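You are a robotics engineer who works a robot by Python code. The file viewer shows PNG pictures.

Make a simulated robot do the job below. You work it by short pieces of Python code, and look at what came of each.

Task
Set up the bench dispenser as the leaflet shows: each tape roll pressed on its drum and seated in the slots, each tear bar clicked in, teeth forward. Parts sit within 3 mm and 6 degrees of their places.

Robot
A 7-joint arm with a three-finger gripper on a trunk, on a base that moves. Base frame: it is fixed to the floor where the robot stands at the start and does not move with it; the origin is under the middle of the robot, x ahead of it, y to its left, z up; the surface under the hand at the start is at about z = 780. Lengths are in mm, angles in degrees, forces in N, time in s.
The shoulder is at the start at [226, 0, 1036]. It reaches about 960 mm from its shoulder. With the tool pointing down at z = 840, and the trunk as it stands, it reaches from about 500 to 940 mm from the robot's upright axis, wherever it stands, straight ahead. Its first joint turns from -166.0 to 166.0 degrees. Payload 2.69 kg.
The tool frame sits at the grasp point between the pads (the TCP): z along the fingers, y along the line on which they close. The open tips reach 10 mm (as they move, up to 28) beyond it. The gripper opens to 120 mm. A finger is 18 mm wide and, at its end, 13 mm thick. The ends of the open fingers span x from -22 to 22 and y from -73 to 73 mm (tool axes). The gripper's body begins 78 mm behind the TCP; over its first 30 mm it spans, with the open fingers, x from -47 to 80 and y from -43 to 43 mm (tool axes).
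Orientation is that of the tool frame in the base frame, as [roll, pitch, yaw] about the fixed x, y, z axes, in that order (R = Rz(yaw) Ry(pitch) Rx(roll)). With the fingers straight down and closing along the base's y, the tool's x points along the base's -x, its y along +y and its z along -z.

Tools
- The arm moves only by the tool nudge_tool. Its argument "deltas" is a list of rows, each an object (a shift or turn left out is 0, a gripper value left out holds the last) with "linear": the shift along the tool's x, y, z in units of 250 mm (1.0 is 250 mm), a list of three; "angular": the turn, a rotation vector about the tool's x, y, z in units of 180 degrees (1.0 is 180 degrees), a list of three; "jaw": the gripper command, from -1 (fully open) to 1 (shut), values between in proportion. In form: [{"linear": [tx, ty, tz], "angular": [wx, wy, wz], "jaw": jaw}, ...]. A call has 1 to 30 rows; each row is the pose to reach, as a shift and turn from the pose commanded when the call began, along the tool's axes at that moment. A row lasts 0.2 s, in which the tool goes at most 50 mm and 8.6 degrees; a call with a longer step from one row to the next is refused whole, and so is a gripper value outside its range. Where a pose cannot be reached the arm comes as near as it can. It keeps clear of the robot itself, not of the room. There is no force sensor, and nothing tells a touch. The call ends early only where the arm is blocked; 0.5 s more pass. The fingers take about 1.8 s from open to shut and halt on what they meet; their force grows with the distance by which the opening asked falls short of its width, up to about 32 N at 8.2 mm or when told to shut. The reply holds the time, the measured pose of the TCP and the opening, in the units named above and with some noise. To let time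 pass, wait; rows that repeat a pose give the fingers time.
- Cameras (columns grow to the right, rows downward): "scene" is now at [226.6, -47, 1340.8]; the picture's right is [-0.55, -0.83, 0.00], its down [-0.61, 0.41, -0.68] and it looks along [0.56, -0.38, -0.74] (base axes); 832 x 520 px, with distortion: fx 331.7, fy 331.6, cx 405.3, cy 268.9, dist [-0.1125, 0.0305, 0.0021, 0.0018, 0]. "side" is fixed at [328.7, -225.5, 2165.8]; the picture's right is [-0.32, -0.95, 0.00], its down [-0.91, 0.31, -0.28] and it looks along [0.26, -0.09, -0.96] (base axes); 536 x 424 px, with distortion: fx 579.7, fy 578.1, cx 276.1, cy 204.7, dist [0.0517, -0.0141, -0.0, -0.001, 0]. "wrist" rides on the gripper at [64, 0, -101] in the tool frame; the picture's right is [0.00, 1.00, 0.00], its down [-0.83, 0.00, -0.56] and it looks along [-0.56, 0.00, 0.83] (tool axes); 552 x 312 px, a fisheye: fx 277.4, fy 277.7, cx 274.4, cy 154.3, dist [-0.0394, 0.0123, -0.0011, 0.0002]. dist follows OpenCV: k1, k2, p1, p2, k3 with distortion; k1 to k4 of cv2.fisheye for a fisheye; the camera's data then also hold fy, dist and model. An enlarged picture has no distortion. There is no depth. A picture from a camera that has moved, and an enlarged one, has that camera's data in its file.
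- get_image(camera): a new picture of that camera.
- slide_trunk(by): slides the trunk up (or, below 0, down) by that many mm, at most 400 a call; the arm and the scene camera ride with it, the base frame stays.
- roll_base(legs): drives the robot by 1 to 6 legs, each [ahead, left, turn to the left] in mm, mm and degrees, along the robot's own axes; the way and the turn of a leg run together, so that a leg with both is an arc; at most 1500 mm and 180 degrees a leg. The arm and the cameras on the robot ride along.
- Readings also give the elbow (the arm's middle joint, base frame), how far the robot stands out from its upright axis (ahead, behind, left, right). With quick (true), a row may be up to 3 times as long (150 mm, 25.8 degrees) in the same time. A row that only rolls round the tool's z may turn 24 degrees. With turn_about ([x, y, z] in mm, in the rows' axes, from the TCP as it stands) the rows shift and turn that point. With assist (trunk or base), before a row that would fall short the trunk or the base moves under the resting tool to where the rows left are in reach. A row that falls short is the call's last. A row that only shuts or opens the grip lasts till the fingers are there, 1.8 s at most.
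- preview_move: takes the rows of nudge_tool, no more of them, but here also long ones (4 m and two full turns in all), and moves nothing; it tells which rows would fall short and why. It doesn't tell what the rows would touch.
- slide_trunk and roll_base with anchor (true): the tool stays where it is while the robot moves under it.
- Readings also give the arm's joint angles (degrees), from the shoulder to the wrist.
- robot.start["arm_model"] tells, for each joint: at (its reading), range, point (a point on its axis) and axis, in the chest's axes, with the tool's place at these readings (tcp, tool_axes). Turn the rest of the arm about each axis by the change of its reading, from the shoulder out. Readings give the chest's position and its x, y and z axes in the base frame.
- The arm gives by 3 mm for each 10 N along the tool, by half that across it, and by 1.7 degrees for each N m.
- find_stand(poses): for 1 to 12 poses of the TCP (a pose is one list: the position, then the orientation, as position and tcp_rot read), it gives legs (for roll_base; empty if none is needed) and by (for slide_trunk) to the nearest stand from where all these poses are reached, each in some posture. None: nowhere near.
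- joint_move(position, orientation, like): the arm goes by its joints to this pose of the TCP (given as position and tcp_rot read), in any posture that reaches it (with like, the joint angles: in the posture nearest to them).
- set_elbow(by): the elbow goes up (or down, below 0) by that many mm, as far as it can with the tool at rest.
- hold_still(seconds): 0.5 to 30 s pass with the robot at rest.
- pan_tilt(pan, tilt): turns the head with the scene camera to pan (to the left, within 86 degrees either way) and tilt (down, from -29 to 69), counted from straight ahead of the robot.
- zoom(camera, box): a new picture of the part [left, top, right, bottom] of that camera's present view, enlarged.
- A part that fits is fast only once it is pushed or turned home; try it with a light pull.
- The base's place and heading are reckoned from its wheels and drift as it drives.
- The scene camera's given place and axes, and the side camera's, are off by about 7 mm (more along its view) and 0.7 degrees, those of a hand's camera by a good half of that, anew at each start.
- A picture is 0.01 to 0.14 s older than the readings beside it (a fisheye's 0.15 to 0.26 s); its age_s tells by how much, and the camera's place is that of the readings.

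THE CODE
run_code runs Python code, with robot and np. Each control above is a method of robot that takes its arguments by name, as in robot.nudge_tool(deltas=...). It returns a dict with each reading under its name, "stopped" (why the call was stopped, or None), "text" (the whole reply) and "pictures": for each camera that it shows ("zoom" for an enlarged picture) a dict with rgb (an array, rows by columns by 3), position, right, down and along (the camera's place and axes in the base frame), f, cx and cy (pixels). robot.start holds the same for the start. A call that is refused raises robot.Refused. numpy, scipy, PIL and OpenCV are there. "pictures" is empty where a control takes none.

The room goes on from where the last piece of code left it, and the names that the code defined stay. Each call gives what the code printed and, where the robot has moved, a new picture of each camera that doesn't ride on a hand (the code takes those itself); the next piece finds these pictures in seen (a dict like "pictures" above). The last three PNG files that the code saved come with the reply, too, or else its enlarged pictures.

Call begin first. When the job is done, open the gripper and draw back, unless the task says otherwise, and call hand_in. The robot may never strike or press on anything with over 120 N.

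Request:
begin()

```text
The code runs in /workdir/runs/start0.
time_s: 0.0
position: [455.9, -505.0, 1020.8]
tcp_rot: [180.0, 0.0, 180.0]
opening: 120.2
joint angles: [107.3, 105.6, -74.8, 79.9, -76.6, 107.2, 156.8]
elbow: [158.1, -339.9, 1141.5]
trunk travel left (down, up): [-613.0, 0.0]
robot x, y, heading: [3.2, 1.6, -0.1]
stands out: [504.0, 306.0, 306.0, 587.0]
chest position: [126.1, -0.1, 1036.3]
chest axes: [[1.0, 0.0, 0.0], [0.0, 1.0, 0.0], [0.0, 0.0, 1.0]]
head pan, tilt: [-33.7, 47.4]
at 0 s; pictures: scene, side
```

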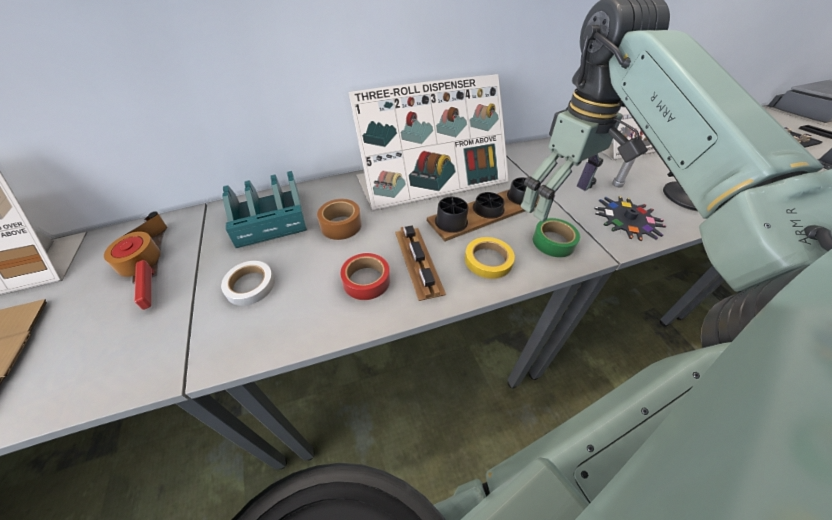

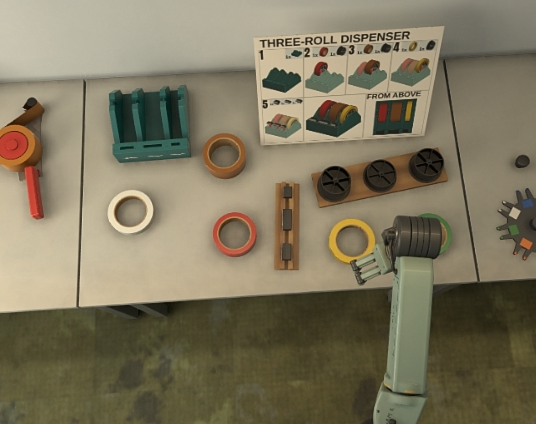

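```python
from PIL import Image
import cv2
def sv(p,name):
    Image.fromarray(p['rgb'] if isinstance(p,dict) else p).save(name)
r=robot.zoom(camera='scene',box=[340,65,520,215]); sv(r['pictures']['zoom'],'a.png'); print(r['text']); print({k:v for k,v in r['pictures']['zoom'].items() if k!='rgb'}, r['pictures']['zoom']['rgb'].shape)
r=robot.zoom(camera='side',box=[245,20,455,150]); sv(r['pictures']['zoom'],'b.png')
r=robot.get_image(camera='wrist'); sv(r['pictures']['wrist'],'c.png')
print({k:v for k,v in r['pictures']['wrist'].items() if k!='rgb'})
print(robot.start['arm_model'])
```

```text
3.20 times; it has an f, cx and cy of its own
{'position': array([ 226.6,  -47. , 1340.8]), 'right': array([-0.5546, -0.8321,  0.    ]), 'down': array([-0.6126,  0.4083, -0.6768]), 'along': array([ 0.5631, -0.3753, -0.7362]), 'f': 1061.3, 'cx': 332.6, 'cy': 691.4, 'age_s': 0.121} (518, 832, 3)
{'position': array([ 392.2, -505.2, 1123.4]), 'right': array([-0.0036,  1.    , -0.0018]), 'down': array([0.8303, 0.0041, 0.5573]), 'along': array([ 5.573e-01,  4.000e-04, -8.303e-01]), 'f': 277.4, 'cx': 274.4, 'cy': 154.3, 'fy': 277.7, 'dist': array([-0.0394,  0.0123, -0.0011,  0.0002]), 'model': 'fisheye', 'age_s': 0.161}
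{'at': [107.3, 105.62, -74.77, 79.92, -76.62, 107.23, 156.76], 'range': [[-164.0, 164.0], [-66.0, 124.0], [-147.0, 147.0], [2.0, 147.0], [-164.0, 164.0], [-115.0, 115.0], [-172.0, 172.0]], 'point': [[100.0, 0.0, 100.0], [100.0, 0.0, 0.0], [69.1, -99.3, 29.1], [30.1, -338.8, 105.9], [115.5, -412.8, 147.8], [330.3, -505.0, 220.3], [330.3, -505.0, 150.3]], 'axis': [[0.0, 0.0, -1.0], [-0.9547, 0.2974, 0.0], [-0.2864, -0.9195, 0.2693], [-0.1735, 0.3263, 0.9292], [0.8776, -0.377, 0.2962], [0.3947, 0.9188, 0.0001], [0.0, 0.0001, -1.0]], 'slides': [False, False, False, False, False, False, False], 'tcp': [330.3, -505.0, -15.1], 'tool_axes': [[-1.0, 0.0, 0.0], [0.0, 1.0, 0.0001], [0.0, 0.0001, -1.0]]}
at 0 s; pictures: a.png, b.png, c.png
```

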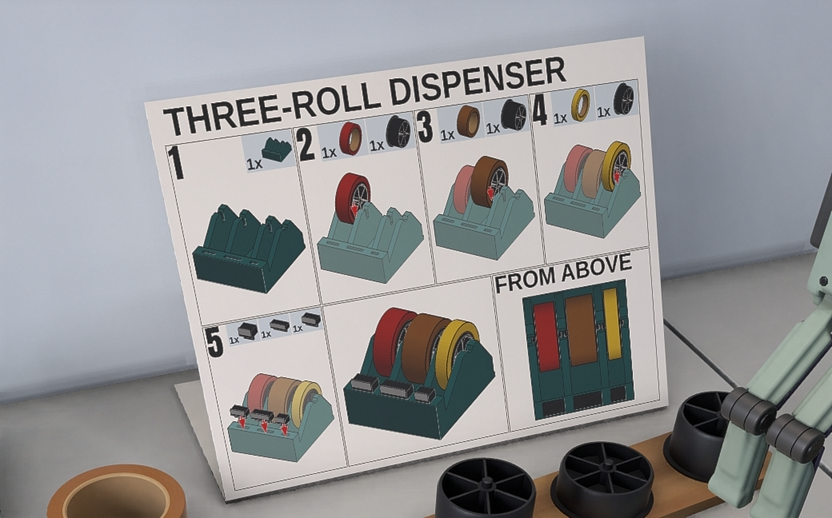

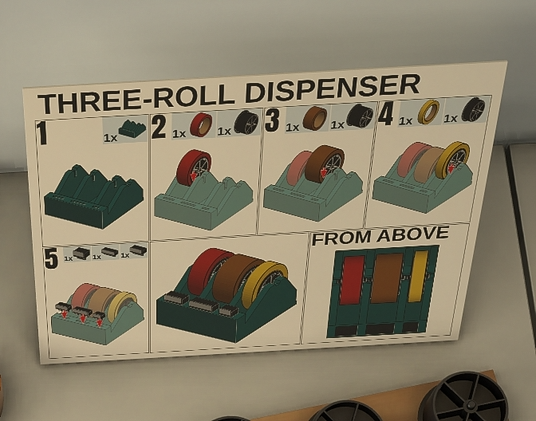

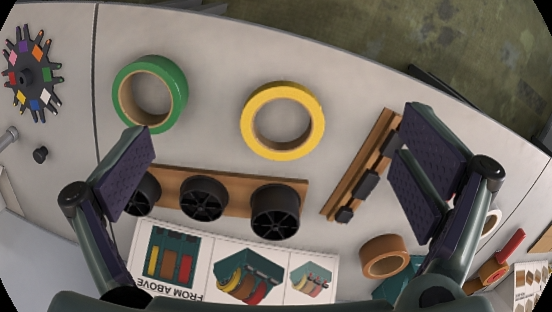

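```python
r=robot.zoom(camera='scene',box=[390,85,505,150]); sv(r['pictures']['zoom'],'a.png')
r=robot.zoom(camera='scene',box=[360,140,460,210]); sv(r['pictures']['zoom'],'b.png')
r=robot.zoom(camera='scene',box=[430,130,520,195]); sv(r['pictures']['zoom'],'c.png')
```

```text
at 0 s; pictures: a.png, b.png, c.png
```

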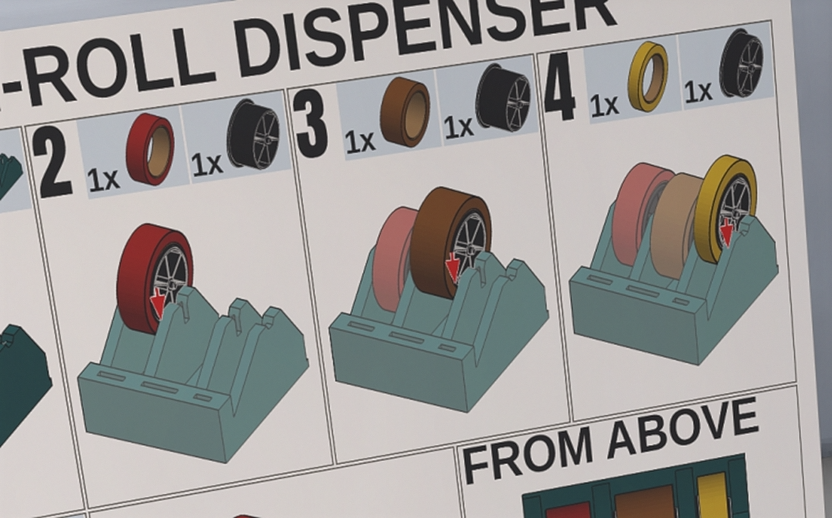

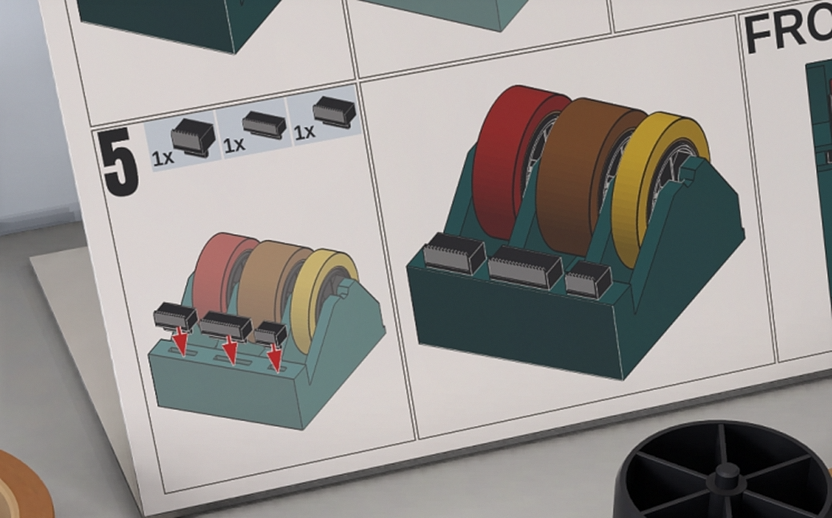

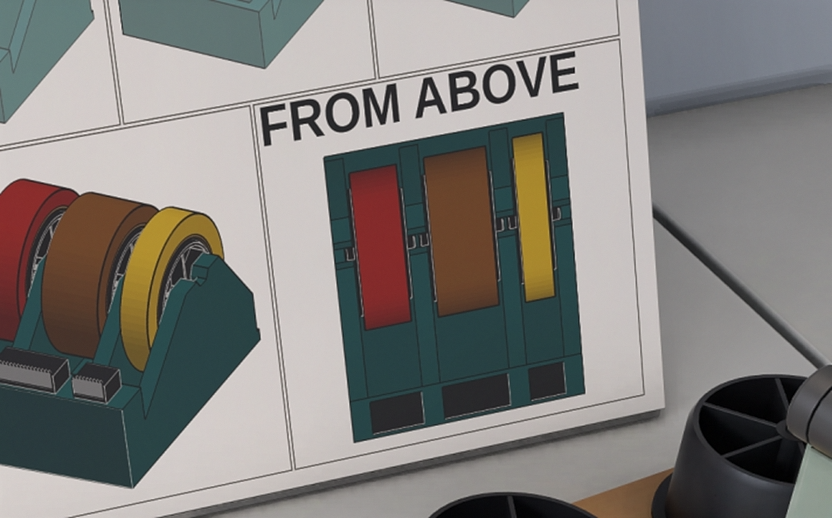

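```python
r=robot.zoom(camera='scene',box=[200,160,340,260]); sv(r['pictures']['zoom'],'a.png')
r=robot.zoom(camera='scene',box=[420,165,560,250]); sv(r['pictures']['zoom'],'b.png')
r=robot.zoom(camera='scene',box=[350,215,490,305]); sv(r['pictures']['zoom'],'c.png')
```

```text
at 0 s; pictures: a.png, b.png, c.png
```

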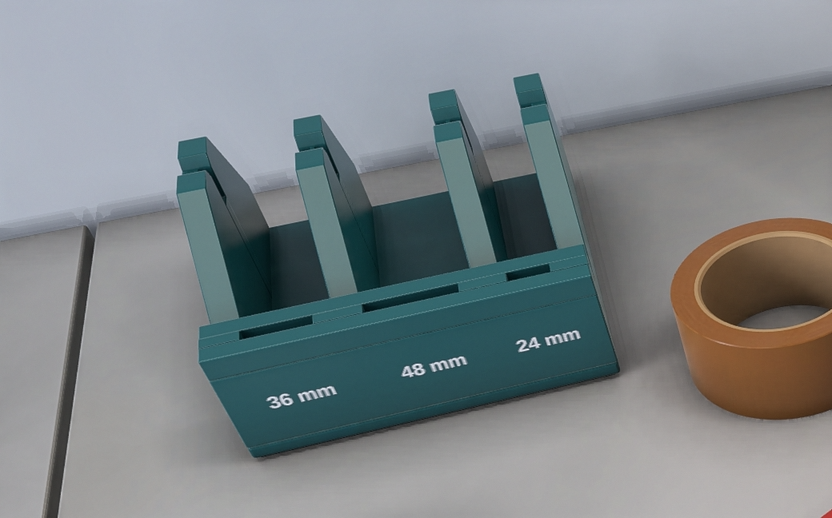

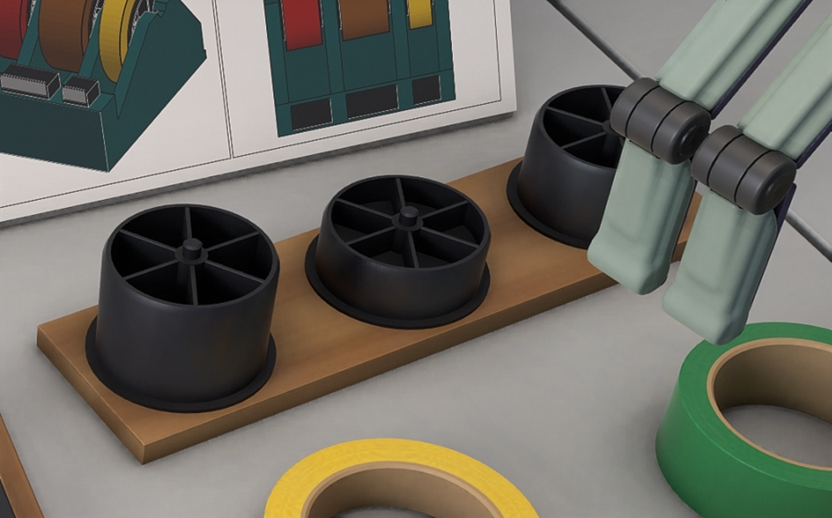

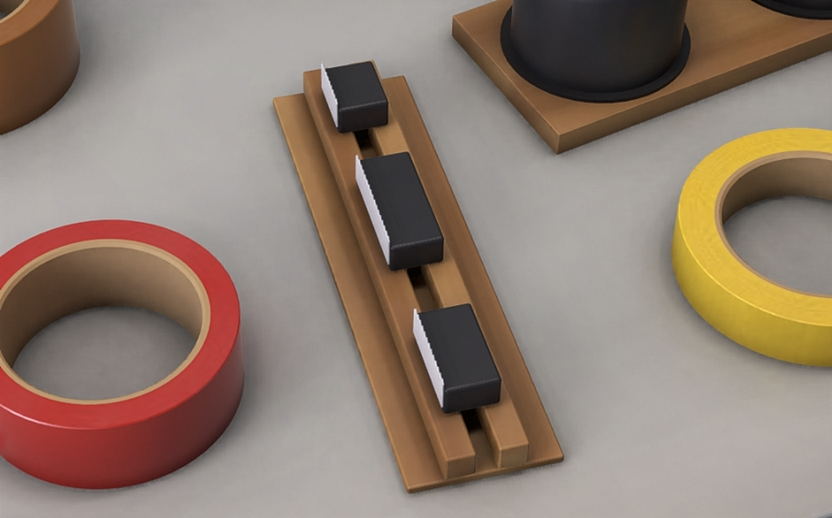

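```python
r=robot.zoom(camera='side',box=[95,75,205,170]); sv(r['pictures']['zoom'],'a.png')
r=robot.zoom(camera='side',box=[305,125,455,220]); sv(r['pictures']['zoom'],'b.png')
r=robot.zoom(camera='side',box=[225,175,345,275]); sv(r['pictures']['zoom'],'c.png')
```

```text
at 0 s; pictures: a.png, b.png, c.png
```

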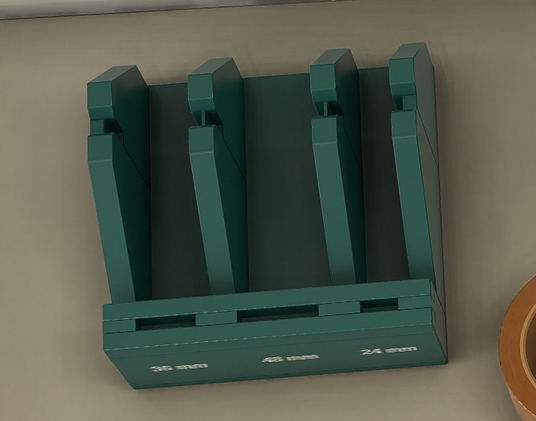

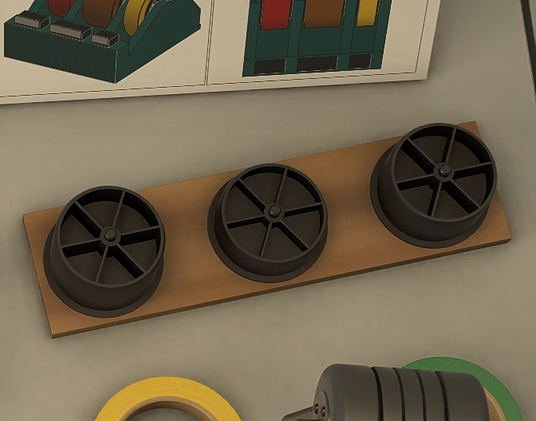

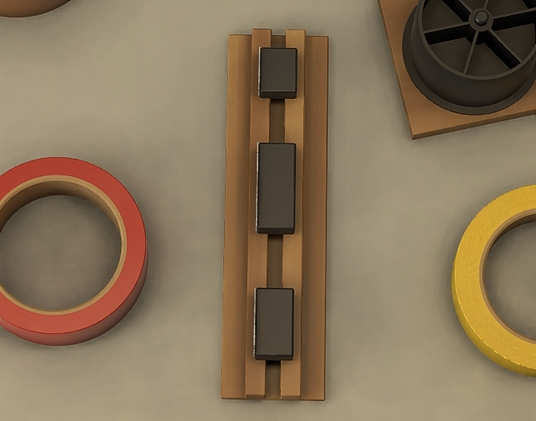

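```python
from scipy.spatial.transform import Rotation as Rot
import time
np.set_printoptions(precision=1,suppress=True,linewidth=150)
def axes(p): return np.array([p['right'],p['down'],p['along']],float).T
def Kof(p): return np.array([[p['f'],0,p['cx']],[0,p.get('fy',p['f']),p['cy']],[0,0,1.]])
def ray(p,u,v):
    K=Kof(p); pt=np.array([[[u,v]]],float)
    d=p.get('dist')
    if d is None: n=np.array([(u-K[0,2])/K[0,0],(v-K[1,2])/K[1,1]])
    elif p.get('model')=='fisheye': n=cv2.fisheye.undistortPoints(pt,K,np.array(d,float)).ravel()
    else: n=cv2.undistortPointsIter(pt,K,np.array(d,float),None,None,(3,100,1e-9)).ravel()
    w=axes(p)@np.array([n[0],n[1],1.]); return np.array(p['position'],float),w/np.linalg.norm(w)
def proj(p,X):
    X=np.atleast_2d(np.array(X,float)); c=(X-np.array(p['position']))@axes(p)
    K=Kof(p); d=p.get('dist')
    if d is None: o=np.c_[c[:,0]/c[:,2]*K[0,0]+K[0,2],c[:,1]/c[:,2]*K[1,1]+K[1,2]]
    elif p.get('model')=='fisheye': o=cv2.fisheye.projectPoints(c[None],np.zeros(3),np.zeros(3),K,np.array(d,float))[0].reshape(-1,2)
    else: o=cv2.projectPoints(c,np.zeros(3),np.zeros(3),K,np.array(d,float))[0].reshape(-1,2)
    return o
def onz(p,u,v,z):
    o,d=ray(p,u,v); return o+d*(z-o[2])/d[2]
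def tri(obs):
    A=np.zeros((3,3));b=np.zeros(3);rs=[]
    for p,u,v in obs:
        o,d=ray(p,u,v);M=np.eye(3)-np.outer(d,d);A+=M;b+=M@o;rs.append((o,M))
    X=np.linalg.solve(A,b)
    return X,np.array([np.linalg.norm(M@(X-o)) for o,M in rs])
S=robot.start['pictures']['scene']; D=robot.start['pictures']['side']
print({k:v for k,v in S.items() if k!='rgb'})
for n,a,b,z in [('red',(365,271),(234,233),816),('brown',(338,212),(224,152),828),('yellow',(489,253),(352,240),804),('white',(246,278),(130,210),800),
  ('d48',(452,206),(335,179),850),('d24',(488,202),(381,173),820),('d36',(522,186),(427,162),835),
  ('disp FL bottom',(235,248),(119,163),780),('disp FR bottom',(306,231),(190,157),780),('table corner',(186,397),(78,306),780),('table corner R',(617,266),(478,282),780)]:
    print(n,tri([(S,*a),(D,*b)]),onz(S,*a,z),onz(D,*b,z))
```

```text
{'position': array([ 226.6,  -47. , 1340.8]), 'right': array([-0.6, -0.8,  0. ]), 'down': array([-0.6,  0.4, -0.7]), 'along': array([ 0.6, -0.4, -0.7]), 'f': 331.7, 'cx': 405.3, 'cy': 268.9, 'fy': 331.6, 'dist': array([-0.1,  0. ,  0. ,  0. ,  0. ]), 'model': 'radial', 'age_s': 0.121}
red (array([ 662.4, -234.3,  826.9]), array([1.3, 1.3])) [ 670.8 -239.3  816. ] [ 665.8 -233.3  816. ]
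brown (array([ 863.2, -271.3,  837.5]), array([0.2, 0.2])) [ 875.4 -275.3  828. ] [ 866.9 -271.8  828. ]
yellow (array([ 558.3, -492.5,  824.1]), array([0.3, 0.3])) [ 571.5 -509.7  804. ] [ 561.5 -496.7  804. ]
white (array([802.2, -13.3, 811.2]), array([0.6, 0.6])) [814.2 -13.1 800. ] [806.2 -11.  800. ]
d48 (array([ 704.2, -500.3,  859.1]), array([0.1, 0.1])) [ 713.1 -508.9  850. ] [ 706.9 -502.2  850. ]
d24 (array([ 691.7, -616.1,  832.5]), array([1.5, 1.5])) [ 704.3 -629.2  820. ] [ 693.9 -620.6  820. ]
d36 (array([ 678. , -725.3,  850.7]), array([2., 2.])) [ 694.2 -746.   835. ] [ 680.4 -732.4  835. ]
disp FL bottom (array([935.8, -15.6, 794.4]), array([0.2, 0.2])) [954.5 -14.9 780. ] [942.2 -13.2 780. ]
disp FR bottom (array([ 895.2, -188.3,  793. ]), array([0.4, 0.4])) [ 910.9 -192.   780. ] [ 900.8 -187.5  780. ]
table corner (array([627.7, 170.5, 762.5]), array([0.7, 0.7])) [615.6 163.2 780. ] [623.9 166.2 780. ]
table corner R (array([ 374.7, -741.7,  797.9]), array([1.2, 1.2])) [ 380.7 -764.2  780. ] [ 374.1 -748.8  780. ]
at 0 s; pictures: none, as the robot has not moved
```

```python
from scipy.optimize import least_squares
AM=robot.start['arm_model']
q0=np.array(AM['at']); RNG=np.array(AM['range']); PT=np.array(AM['point']); AX=np.array(AM['axis']); AX/=np.linalg.norm(AX,axis=1)[:,None]
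TCP0=np.array(AM['tcp']); TA0=np.array(AM['tool_axes']).T
def fk(q):
    R=np.eye(3);t=np.zeros(3);pts=[]
    for i in range(7):
        pts.append(R@PT[i]+t)
        Ri=Rot.from_rotvec(AX[i]*np.radians(q[i]-q0[i])).as_matrix()
        t=R@(PT[i]-Ri@PT[i])+t; R=R@Ri
    return R@TCP0+t,R@TA0,np.array(pts)
for q4 in [2,10,20,30,60,100,130,147]:
    q=q0.copy();q[3]=q4;p,R,pts=fk(q);print(q4,np.linalg.norm(pts[5]-pts[1]))
print(robot.start.keys())
for n,a in [('leaf BL',(262,146)),('leaf BR',(424,136)),('board',(311,176)),('board',(319,207)),('board',(448,181)),('board',(438,148)),('green',(428,235)),('wall',(200,73)),('wall',(480,57))]:
    X=onz(D,*a,785);print(n,X,X@[.967,-.255,0],X@[.255,.967,0])
X=tri([(S,349,92),(D,254,37)]);print(X)
X=tri([(S,499,74),(D,444,26)]);print(X)
r=robot.zoom(camera='scene',box=[500,70,680,230]); sv(r['pictures']['zoom'],'a.png')
```

```text
2 721.1681156018888
10 723.4480765429018
20 721.3419397689705
30 713.7459553535177
60 658.8029674050603
100 516.8026360006376
130 368.15100676746687
147 272.04944835071575
dict_keys(['stopped', 'text', 'time_s', 'position', 'tcp_rot', 'opening', 'joint angles', 'elbow', 'trunk travel left (down, up)', 'robot x, y, heading', 'stands out', 'chest position', 'chest axes', 'head pan, tilt', 'pictures', 'arm_model'])
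leaf BL [ 868.9 -370.1  785. ] 934.6437825566163 -136.30718422168744
leaf BR [ 761.8 -771.7  785. ] 933.3951322626057 -551.9808531305753
board [ 752.4 -461.4  785. ] 845.2131361023918 -254.3348267060647
board [ 669.4 -452.8  785. ] 762.7633526385832 -267.2084848161162
board [ 630.  -781.2  785. ] 808.3879730290826 -594.7996084726736
board [ 719.8 -792.5  785. ] 898.1320912339635 -582.7889872507858
green [ 517.5 -680.   785. ] 673.8054030795115 -525.6054706457908
wall [1118.3 -279.9  785. ] 1152.7732194010391 14.454700195556656
wall [ 923.6 -998.4  785. ] 1147.7013136548792 -729.9683598430876
(array([1008.2, -403.4, 1059. ]), array([1.4, 1.4]))
(array([ 895.4, -798.2, 1067.6]), array([0.1, 0.1]))
at 0 s; pictures: a.png
```

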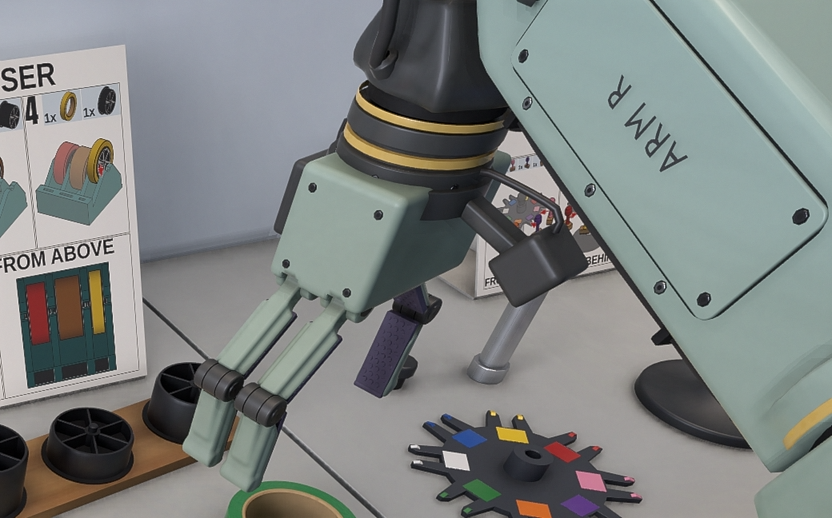

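```python
def ik(p,R,qi,chest,CR=np.eye(3),w=0.02):
    pc=CR.T@(np.array(p)-chest);Rc=CR.T@R
    def f(q):
        a,B,_=fk(q);return np.r_[a-pc,Rot.from_matrix(B@Rc.T).as_rotvec()*300,w*(q-qi)]
    s=least_squares(f,np.clip(qi,RNG[:,0]+1.1,RNG[:,1]-1.1),bounds=(RNG[:,0]+1,RNG[:,1]-1))
    return s.x,np.linalg.norm(s.fun[:6])
def Rzx(z,x):
    z=np.array(z,float);z/=np.linalg.norm(z);x=np.array(x,float);x-=z*(x@z);x/=np.linalg.norm(x);return np.array([x,np.cross(z,x),z]).T
U=np.array([0,0,1.])
def hd(a): return np.array([np.cos(np.radians(a)),np.sin(np.radians(a)),0])
def Rtilt(a,th):
    h=hd(a);s,c=np.sin(np.radians(th)),np.cos(np.radians(th));return Rzx(-U*c+h*s,U*s+h*c)
poses={'red':([703,-58,800],Rtilt(180,0)),'brown':([906,-42,810],Rtilt(180,0)),'yellow':([668,-336,800],Rtilt(180,0)),
'd36':([843,-532,830],Rtilt(90,0)),'d36t':([843,-532,815],Rtilt(55,65)),'d48t':([804,-305,820],Rtilt(-45,65)),'d48tb':([804,-305,820],Rtilt(20,65)),'d24t':([826,-419,815],Rtilt(50,50)),
'ins':([1027,200,880],Rtilt(-90,-25)),'ins3':([1027,80,880],Rtilt(-90,-40)),'bar':([690,-180,820],Rtilt(180,0)),'sock':([930,200,860],Rtilt(90,0))}
for n0,t0 in [(190,-200),(190,-100),(150,-150)]:
    print(n0,t0)
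    for k,(p,R) in poses.items():
        q,e=ik(p,R,q0*[.5,1,1,1,1,.6,.5],np.array([n0+126,t0,1036.]))
        print('  ',k,q,round(e,1),fk(q)[2][3]+[n0+126,t0,1036])
```

```text
190 -200
   red [  39.4  120.6 -103.   138.7  102.8  -59.3   92.2] 0.0 [ 680.5 -372.5 1212.6]
   brown [  20.5  123.  -146.    90.9   -6.    42.5  171. ] 165.5 [ 720.6 -292.9 1207.6]
   yellow [ 110.6  123.  -108.1  134.4  -55.2   49.8  171. ] 120.1 [ 339.1 -500.  1223. ]
   d36 [ 85.   97.6 -92.8  94.2 -82.6  86.7 -81.2] 0.0 [ 482.3 -552.7 1081.8]
   d36t [ 93.2  54.5 -60.9  78.1 -67.6  92.7 -74.1] 0.0 [ 429.9 -504.4  841. ]
   d48t [  50.1  106.  -124.   146.  -146.8  112.9  145.6] 8.3 [ 663.7 -451.1 1116.7]
   d48tb [ 117.5   82.9 -113.2  145.  -141.2   20.5   30.9] 0.0 [ 280.7 -530.4  977.6]
   d24t [105.9  63.3 -81.6 110.6 -74.8  73.3 -50.7] 0.0 [ 361.  -521.2  878.9]
   ins [ -1.3  94.7 -88.7  49.6 -71.2  74.7 139.4] 0.0 [ 773.9 -156.5 1066.4]
   ins3 [ 24.   91.2 -87.9  71.7 -60.7  63.7 131.5] 0.0 [ 759.2 -314.  1044.9]
   bar [  87.5  123.  -117.3  135.1  -39.5   37.5  171. ] 194.3 [ 460.9 -509.1 1218.6]
   sock [ -6.9  97.4 -92.2  61.8 -82.4  91.5 -21.4] 0.0 [ 766.5 -122.3 1081.1]
190 -100
   red [  48.5  123.  -146.   131.2  -19.3   11.8  171. ] 191.4 [ 641.4 -325.  1207.6]
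   brown [  28.   123.  -146.    87.5  -13.5   50.3  171. ] 143.3 [ 705.8 -232.  1207.6]
   yellow [ 109.7  123.  -109.9  126.   -59.    54.3  171. ] 72.5 [ 343.3 -401.6 1222.1]
   d36 [ 83.7  96.1 -93.2  76.8 -83.4  88.3 -97.2] 0.0 [ 490.3 -452.2 1072. ]
   d36t [ 82.7  65.8 -56.   46.3 -65.2 101.8 -90. ] 0.0 [ 487.8 -430.   906.3]
   d48t [  73.2  107.3 -124.6  146.  -163.    97.8  132.2] 7.7 [ 544.9 -426.4 1123.9]
   d48tb [ 125.7   74.6 -104.5  132.4  -88.3   27.4  -25.2] 0.0 [ 242.7 -399.9  931.6]
   d24t [101.4  62.6 -72.7  92.7 -72.6  84.1 -62.6] 0.0 [ 384.9 -424.7  879.6]
   ins [ 14.4  96.5 -90.7  64.8 -67.5  73.  138.4] 0.0 [ 771.3 -154.8 1076.3]
   ins3 [ 35.1  91.  -87.5  75.6 -57.8  67.5 124.7] 0.0 [ 730.8 -278.2 1043.6]
   bar [ 105.7  123.  -106.2  134.6  -49.4   49.   171. ] 149.2 [ 365.3 -405.  1223.9]
   sock [  9.8  98.9 -91.7  79.7 -81.   89.9 -20.3] 0.0 [ 772.7 -125.7 1090.4]
150 -150
   red [  37.   123.  -146.   127.    -9.    10.1  171. ] 189.5 [ 641.7 -325.5 1207.6]
   brown [  22.9  123.  -146.    84.   -10.9   49.6  171. ] 144.2 [ 676.5 -255.4 1207.6]
   yellow [  99.5  123.  -113.3  123.1  -53.2   52.1  171. ] 99.2 [ 356.7 -460.6 1220.5]
   d36 [ 78.2  96.2 -93.2  78.  -83.3  88.2 -90.6] 0.0 [ 483.4 -493.5 1072.8]
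   d36t [ 82.3  62.  -57.   57.2 -66.   95.3 -83. ] 0.0 [ 448.9 -470.   883.8]
   d48t [  63.8  102.5 -119.7  142.1 -157.2  104.5  130.8] 0.0 [ 560.1 -455.4 1096.7]
   d48tb [ 111.3   89.  -111.2  134.7 -130.9   12.1   26.8] 0.0 [ 276.2 -497.2 1016.8]
   d24t [ 97.5  63.5 -75.7  96.7 -74.1  77.4 -56.6] 0.0 [ 367.2 -477.8  883.1]
   ins [ -0.7  93.7 -86.4  40.5 -71.5  78.6 130.3] 0.0 [ 734.7 -110.2 1061.3]
   ins3 [ 23.5  89.4 -84.8  61.  -60.2  70.6 122.8] 0.0 [ 720.2 -261.4 1035.5]
   bar [  84.1  123.  -117.1  126.   -40.1   43.9  171. ] 171.1 [ 439.3 -455.8 1218.7]
   sock [ -2.   97.3 -92.2  60.3 -82.6  91.7 -27.7] 0.0 [ 731.9 -102.3 1080.2]
at 0 s; pictures: none, as the robot has not moved
```

```python
print(onz(S,680,195,785))
r=robot.roll_base(legs=[[0,0,-14.8],[170,-150,0]]); print(r['text'])
r=robot.pan_tilt(pan=0,tilt=48); print(r['text'])
```

```text
[  437.8 -1226.5   785. ]
time_s: 3.0
position: [430.7, -800.4, 1020.4]
tcp_rot: [-180.0, 0.0, 164.5]
opening: 120.2
joint angles: [107.3, 105.6, -74.8, 79.9, -76.6, 107.2, 156.8]
elbow: [185.8, -562.2, 1142.0]
trunk travel left (down, up): [-613.0, 0.0]
robot x, y, heading: [125.0, -197.7, -15.5]
stands out: [504.0, 306.0, 306.0, 587.0]
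chest position: [246.6, -227.2, 1036.0]
chest axes: [[0.9639, -0.2664, -0.0003], [0.2664, 0.9639, 0.0003], [0.0002, -0.0003, 1.0]]
head pan, tilt: [-33.7, 47.4]
time_s: 4.4
position: [430.8, -800.7, 1020.7]
tcp_rot: [-180.0, 0.0, 164.5]
opening: 120.2
joint angles: [107.3, 105.6, -74.8, 79.9, -76.6, 107.2, 156.8]
elbow: [187.1, -563.2, 1140.3]
trunk travel left (down, up): [-613.0, 0.0]
robot x, y, heading: [125.3, -198.2, -15.5]
stands out: [504.0, 306.0, 306.0, 587.0]
chest position: [246.7, -227.5, 1036.1]
chest axes: [[0.9639, -0.2664, 0.0], [0.2664, 0.9639, 0.0], [0.0, 0.0, 1.0]]
head pan, tilt: [0.0, 48.0]
at 4 s; pictures: scene, side
```

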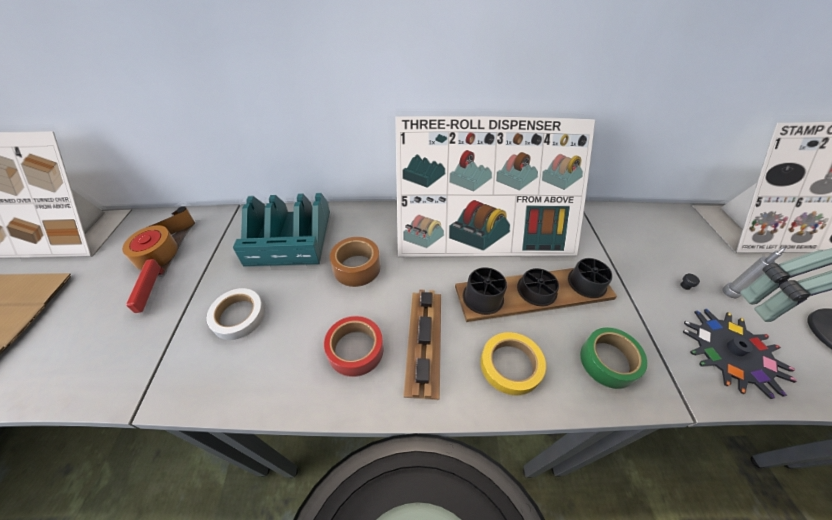

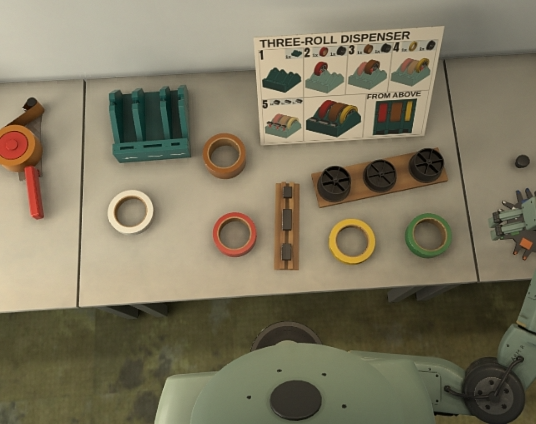

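```python
S2=seen['scene']
r=robot.zoom(camera='scene',box=[500,190,590,255]); sv(r['pictures']['zoom'],'a.png')
r=robot.zoom(camera='scene',box=[440,128,590,198]); sv(r['pictures']['zoom'],'b.png')
r=robot.zoom(camera='scene',box=[395,190,520,258]); sv(r['pictures']['zoom'],'c.png')
for i in range(5):
    r=robot.hold_still(seconds=0.5);print(r['position'],r['tcp_rot'],r['opening'],r['joint angles'],r['chest position'])
p=robot.get_image(camera='wrist');print(p.keys()); p=p['pictures']['wrist'];print(repr(p['position'].tolist()),p['right'].tolist())
p=robot.get_image(camera='wrist')['pictures']['wrist'];print(repr(p['position'].tolist()),p['right'].tolist())
```

```text
[430.8, -800.7, 1020.7] [-180.0, 0.0, 164.5] 120.2 [107.3, 105.6, -74.8, 79.9, -76.6, 107.2, 156.8] [246.7, -227.5, 1036.1]
[430.8, -800.7, 1020.7] [-180.0, 0.0, 164.5] 120.2 [107.3, 105.6, -74.8, 79.9, -76.6, 107.2, 156.8] [246.7, -227.5, 1036.1]
[430.8, -800.7, 1020.7] [-180.0, 0.0, 164.5] 120.2 [107.3, 105.6, -74.8, 79.9, -76.6, 107.2, 156.8] [246.7, -227.5, 1036.1]
[430.8, -800.7, 1020.7] [-180.0, 0.0, 164.4] 120.2 [107.3, 105.6, -74.8, 79.9, -76.6, 107.2, 156.8] [246.7, -227.5, 1036.1]
[430.8, -800.7, 1020.7] [-180.0, 0.0, 164.5] 120.2 [107.3, 105.6, -74.8, 79.9, -76.6, 107.2, 156.8] [246.7, -227.5, 1036.1]
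dict_keys(['stopped', 'text', 'taken', 'pictures'])
[368.2, -786.0, 1122.6] [0.2617, 0.9652, -0.0011]
[368.2, -786.0, 1122.6] [0.2617, 0.9652, -0.0011]
at 7 s; pictures: scene, side, a.png, b.png, c.png
```

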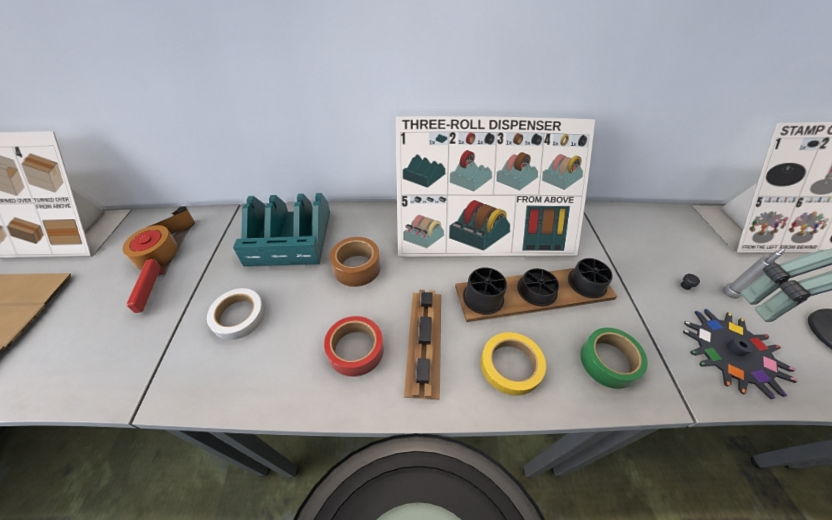

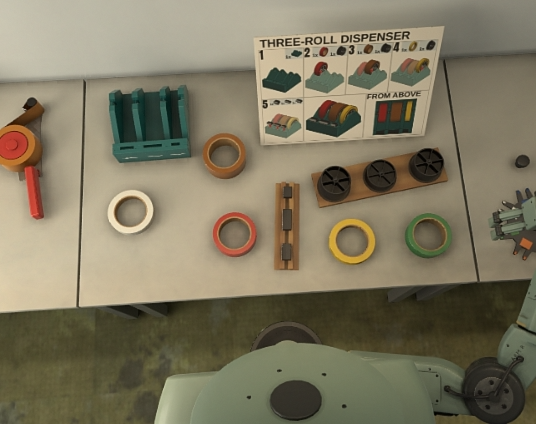

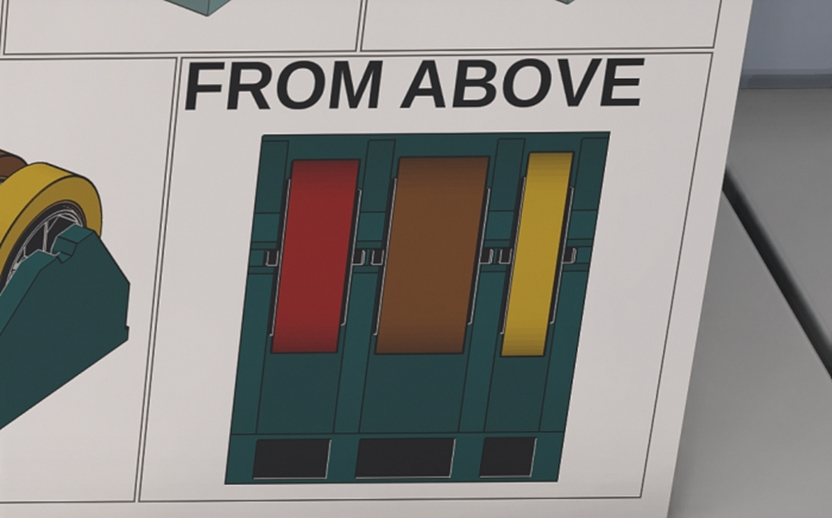

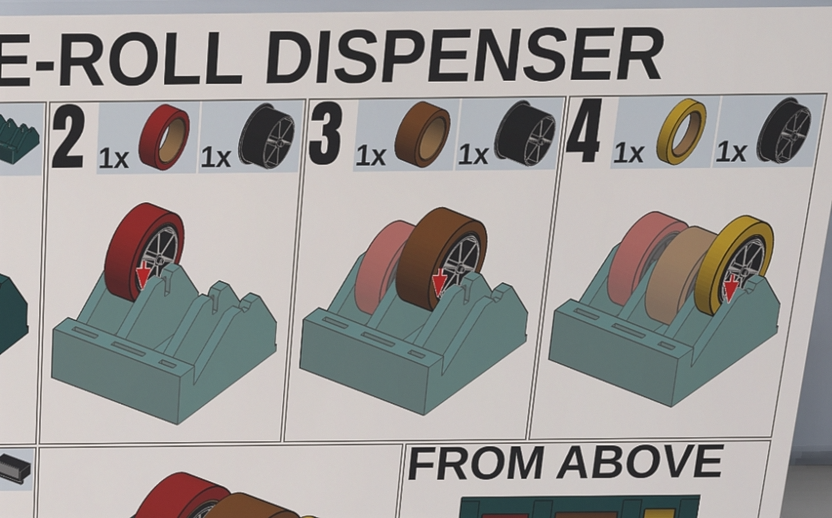

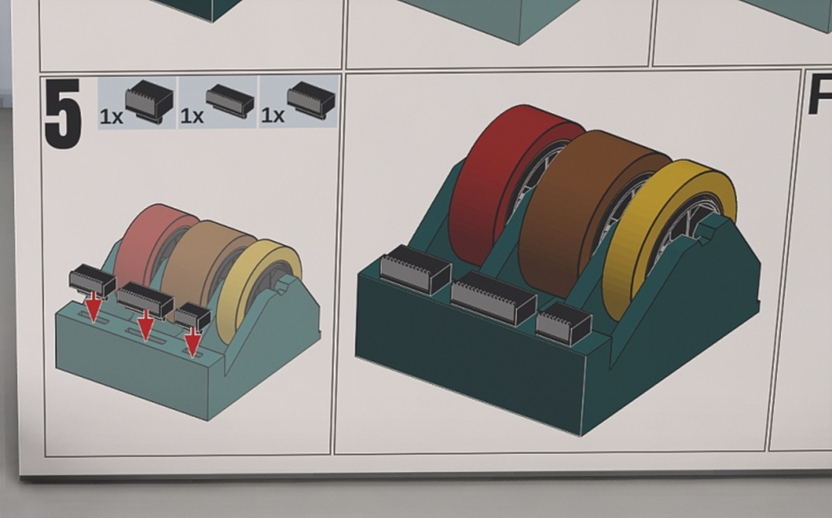

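```python
RW=Rot.from_euler('z',-15,degrees=True).as_matrix()  # W -> base
ST={}
def upd(r):
    if 'position' in r:
        ST['p']=RW.T@np.array(r['position']);ST['R']=RW.T@Rot.from_euler('xyz',r['tcp_rot'],degrees=True).as_matrix()
        ST['q']=np.array(r['joint angles']);ST['o']=r['opening'];ST['el']=RW.T@np.array(r['elbow']);ST['chest']=RW.T@np.array(r['chest position']);ST['CR']=RW.T@np.array(r['chest axes']).T;ST['t']=r['time_s']
    if r.get('stopped'): print('STOPPED',r['stopped'])
    return r
def st(tag=''):
    print(tag,'p',ST['p'],'z',np.round(ST['R'][:,2],3).tolist(),'x',np.round(ST['R'][:,0],3).tolist(),'open',ST['o'],'q',ST['q'],'el',ST['el'],'t',ST['t'])
def toW(p,cam=None):
    q=dict(p)
    for k in ['position','right','down','along']: q[k]=RW.T@np.array(p[k],float)
    q['tp']=ST['p'].copy();q['tR']=ST['R'].copy();q['cam']=cam
    return q
def pic(cam): return toW(robot.get_image(camera=cam)['pictures'][cam],cam)
def zm(cam,box): return toW(robot.zoom(camera=cam,box=[int(round(b)) for b in box])['pictures']['zoom'],cam)
def rows_to(p,R,step=30,astep=6,jaw=None):
    dp=ST['R'].T@(np.array(p,float)-ST['p']);rv=Rot.from_matrix(ST['R'].T@R).as_rotvec(degrees=True)
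    n=int(max(1,np.ceil(np.linalg.norm(dp)/step),np.ceil(np.linalg.norm(rv)/astep)))
    out=[]
    for i in range(1,n+1):
        d={'linear':(dp*i/n/250).tolist(),'angular':(rv*i/n/180).tolist()}
        if jaw is not None:d['jaw']=jaw
        out.append(d)
    return out
def go(p,R=None,step=30,astep=6,jaw=None,fix=0):
    R=ST['R'] if R is None else R
    while True:
        rows=rows_to(p,R,step,astep,jaw)
        r=upd(robot.nudge_tool(deltas=rows[:30]))
        if r.get('stopped'): print(r['text']);raise RuntimeError('stopped')
        if len(rows)<=30:break
    for i in range(fix):
        if np.linalg.norm(ST['p']-p)>0.3 or Rot.from_matrix(ST['R'].T@R).magnitude()>0.002:
            r=upd(robot.nudge_tool(deltas=rows_to(p,R,step,astep)*2))
    e=np.linalg.norm(ST['p']-p)
    if e>3: print('off by',e,r['text'])
    return r
def pv(p,R):
    dp=ST['R'].T@(np.array(p,float)-ST['p']);rv=Rot.from_matrix(ST['R'].T@R).as_rotvec(degrees=True)
    print(robot.preview_move(deltas=rows_to(p,R,60,12))['text'])
def jm(p,R,like=None):
    kw={} if like is None else {'like':[float(x) for x in like]}
    return upd(robot.joint_move(position=(RW@np.array(p,float)).tolist(),orientation=Rot.from_matrix(RW@R).as_euler('xyz',degrees=True).tolist(),**kw))
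upd(robot.hold_still(seconds=0.5));st()
print(ST['chest'])
S2=toW(S2,'scene')
for n,a,z in [('red',(353,340),818),('brown',(355,254),830),('yellow',(513,360),806),('green',(616,353),818),('white',(235,310),800),('d48',(486,283),850),('d24',(539,282),825),('d36',(593,272),838),('slot1',(247,205),900),('slot4',(319,202),900),('bar',(425,330),820)]:
    print(n,onz(S2,*a,z))
for a in [0,90,135,180,-90]:
  for p in [[800,-420,1000],[700,-60,950],[1000,130,1000]]:
    q,e=ik(p,Rtilt(a,0),np.array([70,100,-90,100,-80,90,0.]),ST['chest'],ST['CR'],w=0.002);print(a,p,q,round(e))
```

```text
p [ 623.4 -661.9 1020.7] z [-0.0, -0.0, -1.0] x [-1.0, 0.009, 0.0] open 120.2 q [107.3 105.6 -74.8  79.9 -76.6 107.2 156.8] el [ 326.5 -495.6 1140.3] t 7.4
[ 297.2 -155.9 1036.1]
red [711.6 -65.  818. ]
brown [915.2 -51.1 830. ]
yellow [ 675.5 -347.9  806. ]
green [ 677.1 -535.5  818. ]
white [788.6 187.1 800. ]
d48 [ 815.5 -314.6  850. ]
d24 [ 837.8 -433.4  825. ]
d36 [ 853.  -551.1  838. ]
slot1 [1004.4  195.7  900. ]
slot4 [1009.4   31.1  900. ]
bar [ 730.6 -194.4  820. ]
0 [800, -420, 1000] [ 86.2 110.5 -77.4  99.1 -67.6  98.5  16.4] 0
0 [700, -60, 950] [ 59.2 123.  -74.3 133.1 -55.6  78.1  74.5] 0
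0 [1000, 130, 1000] [ -3.7 108.4 -91.5  42.5 -76.3 102.5  47. ] 0
90 [800, -420, 1000] [ 83.7 102.2 -70.7  99.1 -74.3 106.6 -70.7] 0
90 [700, -60, 950] [ 53.2 106.6 -69.2 133.1 -63.8  93.1  -6.8] 0
90 [1000, 130, 1000] [ -3.7 107.4 -88.7  42.5 -79.  103.6 -42.8] 0
135 [800, -420, 1000] [  82.7   99.6  -68.5   99.1  -76.4  109.3 -115. ] 0
135 [700, -60, 950] [ 50.6 100.1 -66.8 133.1 -66.5  99.4 -48.9] 0
135 [1000, 130, 1000] [ -3.7 107.  -87.7  42.5 -80.  104.  -87.7] 0
180 [800, -420, 1000] [  81.9   97.6  -66.8   99.1  -78.1  111.3 -159.5] 0
180 [700, -60, 950] [ 48.1  94.7 -64.6 133.1 -68.6 104.9 -91.6] 0
180 [1000, 130, 1000] [  -3.7  106.6  -86.9   42.5  -80.8  104.3 -132.7] 0
-90 [800, -420, 1000] [ 88.1 123.  -87.4  99.1 -57.   87.2 100.5] 0
-90 [700, -60, 950] [ 59.2 123.  -74.3 133.1 -55.6  78.1 164.5] 0
-90 [1000, 130, 1000] [ -3.8 110.1 -95.8  42.5 -72.  100.9 136.5] 0
at 7 s; pictures: scene, side
```

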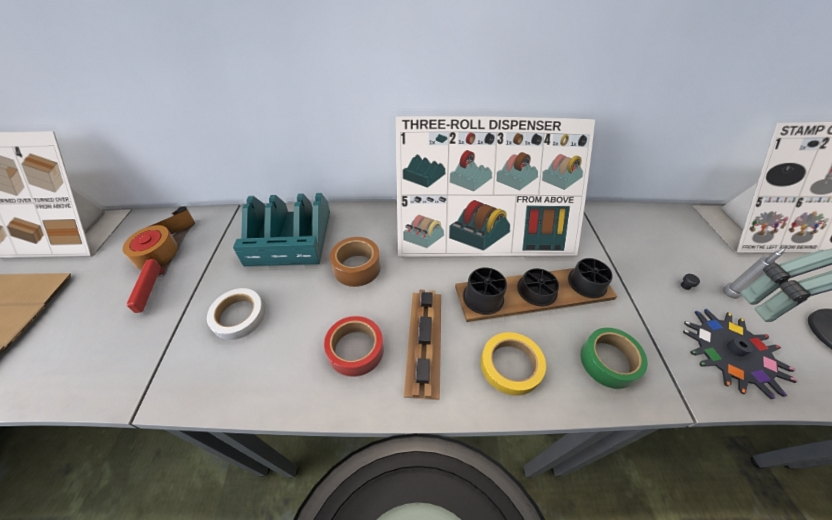

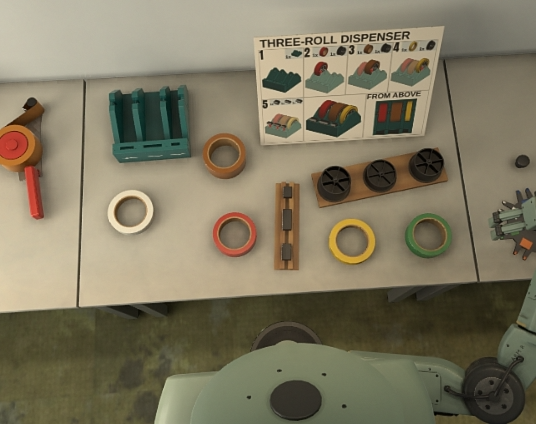

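```python
VIEWS=[]
def snap(tiles=True):
    robot.hold_still(seconds=0.5); upd(robot.hold_still(seconds=0.5))
    v={'raw':pic('wrist'),'z':[]}
    if tiles:
        for b in [[92,0,276,104],[276,0,460,104],[92,104,276,208],[276,104,460,208],[92,190,276,294],[276,190,460,294]]:
            v['z'].append(zm('wrist',b))
    VIEWS.append(v);return v
go([760,-480,1000],Rtilt(-135,0));st()
v=snap()
go([800,-440,960],Rtilt(-90,0));st()
v=snap()
sv(v['raw'],'a.png')
sv(np.vstack([np.hstack([v['z'][2*i]['rgb'],v['z'][2*i+1]['rgb']]) for i in range(3)]),'b.png')
for z in v['z']: print(z['f'],z['cx'],z['cy'],z['along'].round(3).tolist(),z['rgb'].shape,z.get('fy'))
```

```text
p [ 761.1 -482.7  999.4] z [-0.005, 0.002, -1.0] x [-0.707, -0.707, 0.002] open 120.2 q [ 93.  106.4 -74.9  97.5 -71.1 102.4 143.3] el [ 410.8 -500.4 1149.2] t 9.5
off by 3.346417053785562 time_s: 12.5
position: [661.3, -632.7, 962.2]
tcp_rot: [-179.9, -0.4, -104.5]
opening: 120.2
joint angles: [86.4, 103.8, -77.7, 100.1, -74.4, 99.3, 105.5]
elbow: [308.6, -601.8, 1130.4]
joints allow a turn about the tool's z of: [60.0, -280.0]
trunk travel left (down, up): [-613.0, 0.0]
robot x, y, heading: [125.3, -198.2, -15.5]
stands out: [713.0, 306.0, 306.0, 412.0]
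chest position: [246.9, -228.1, 1035.9]
chest axes: [[0.9639, -0.2664, 0.0001], [0.2664, 0.9639, 0.0], [-0.0001, 0.0, 1.0]]
head pan, tilt: [0.1, 48.0]
 p [ 802.5 -440.   962.2] z [0.002, -0.007, -1.0] x [0.009, -1.0, 0.007] open 120.2 q [ 86.4 103.8 -77.7 100.1 -74.4  99.3 105.5] el [ 453.8 -501.4 1130.4] t 12.5
591.2 547.8 561.6 [-0.004, 0.549, -0.836] (552, 552, 3) None
583.7 -3.5 560.0 [-0.004, 0.549, -0.836] (552, 552, 3) None
682.7 547.8 270.5 [-0.004, 0.549, -0.836] (552, 552, 3) None
675.5 -4.1 270.6 [-0.004, 0.549, -0.836] (552, 552, 3) None
610.5 548.0 26.7 [-0.004, 0.549, -0.836] (552, 552, 3) None
602.8 -3.7 27.9 [-0.004, 0.549, -0.836] (552, 552, 3) None
at 13 s; pictures: scene, side, a.png, b.png
```

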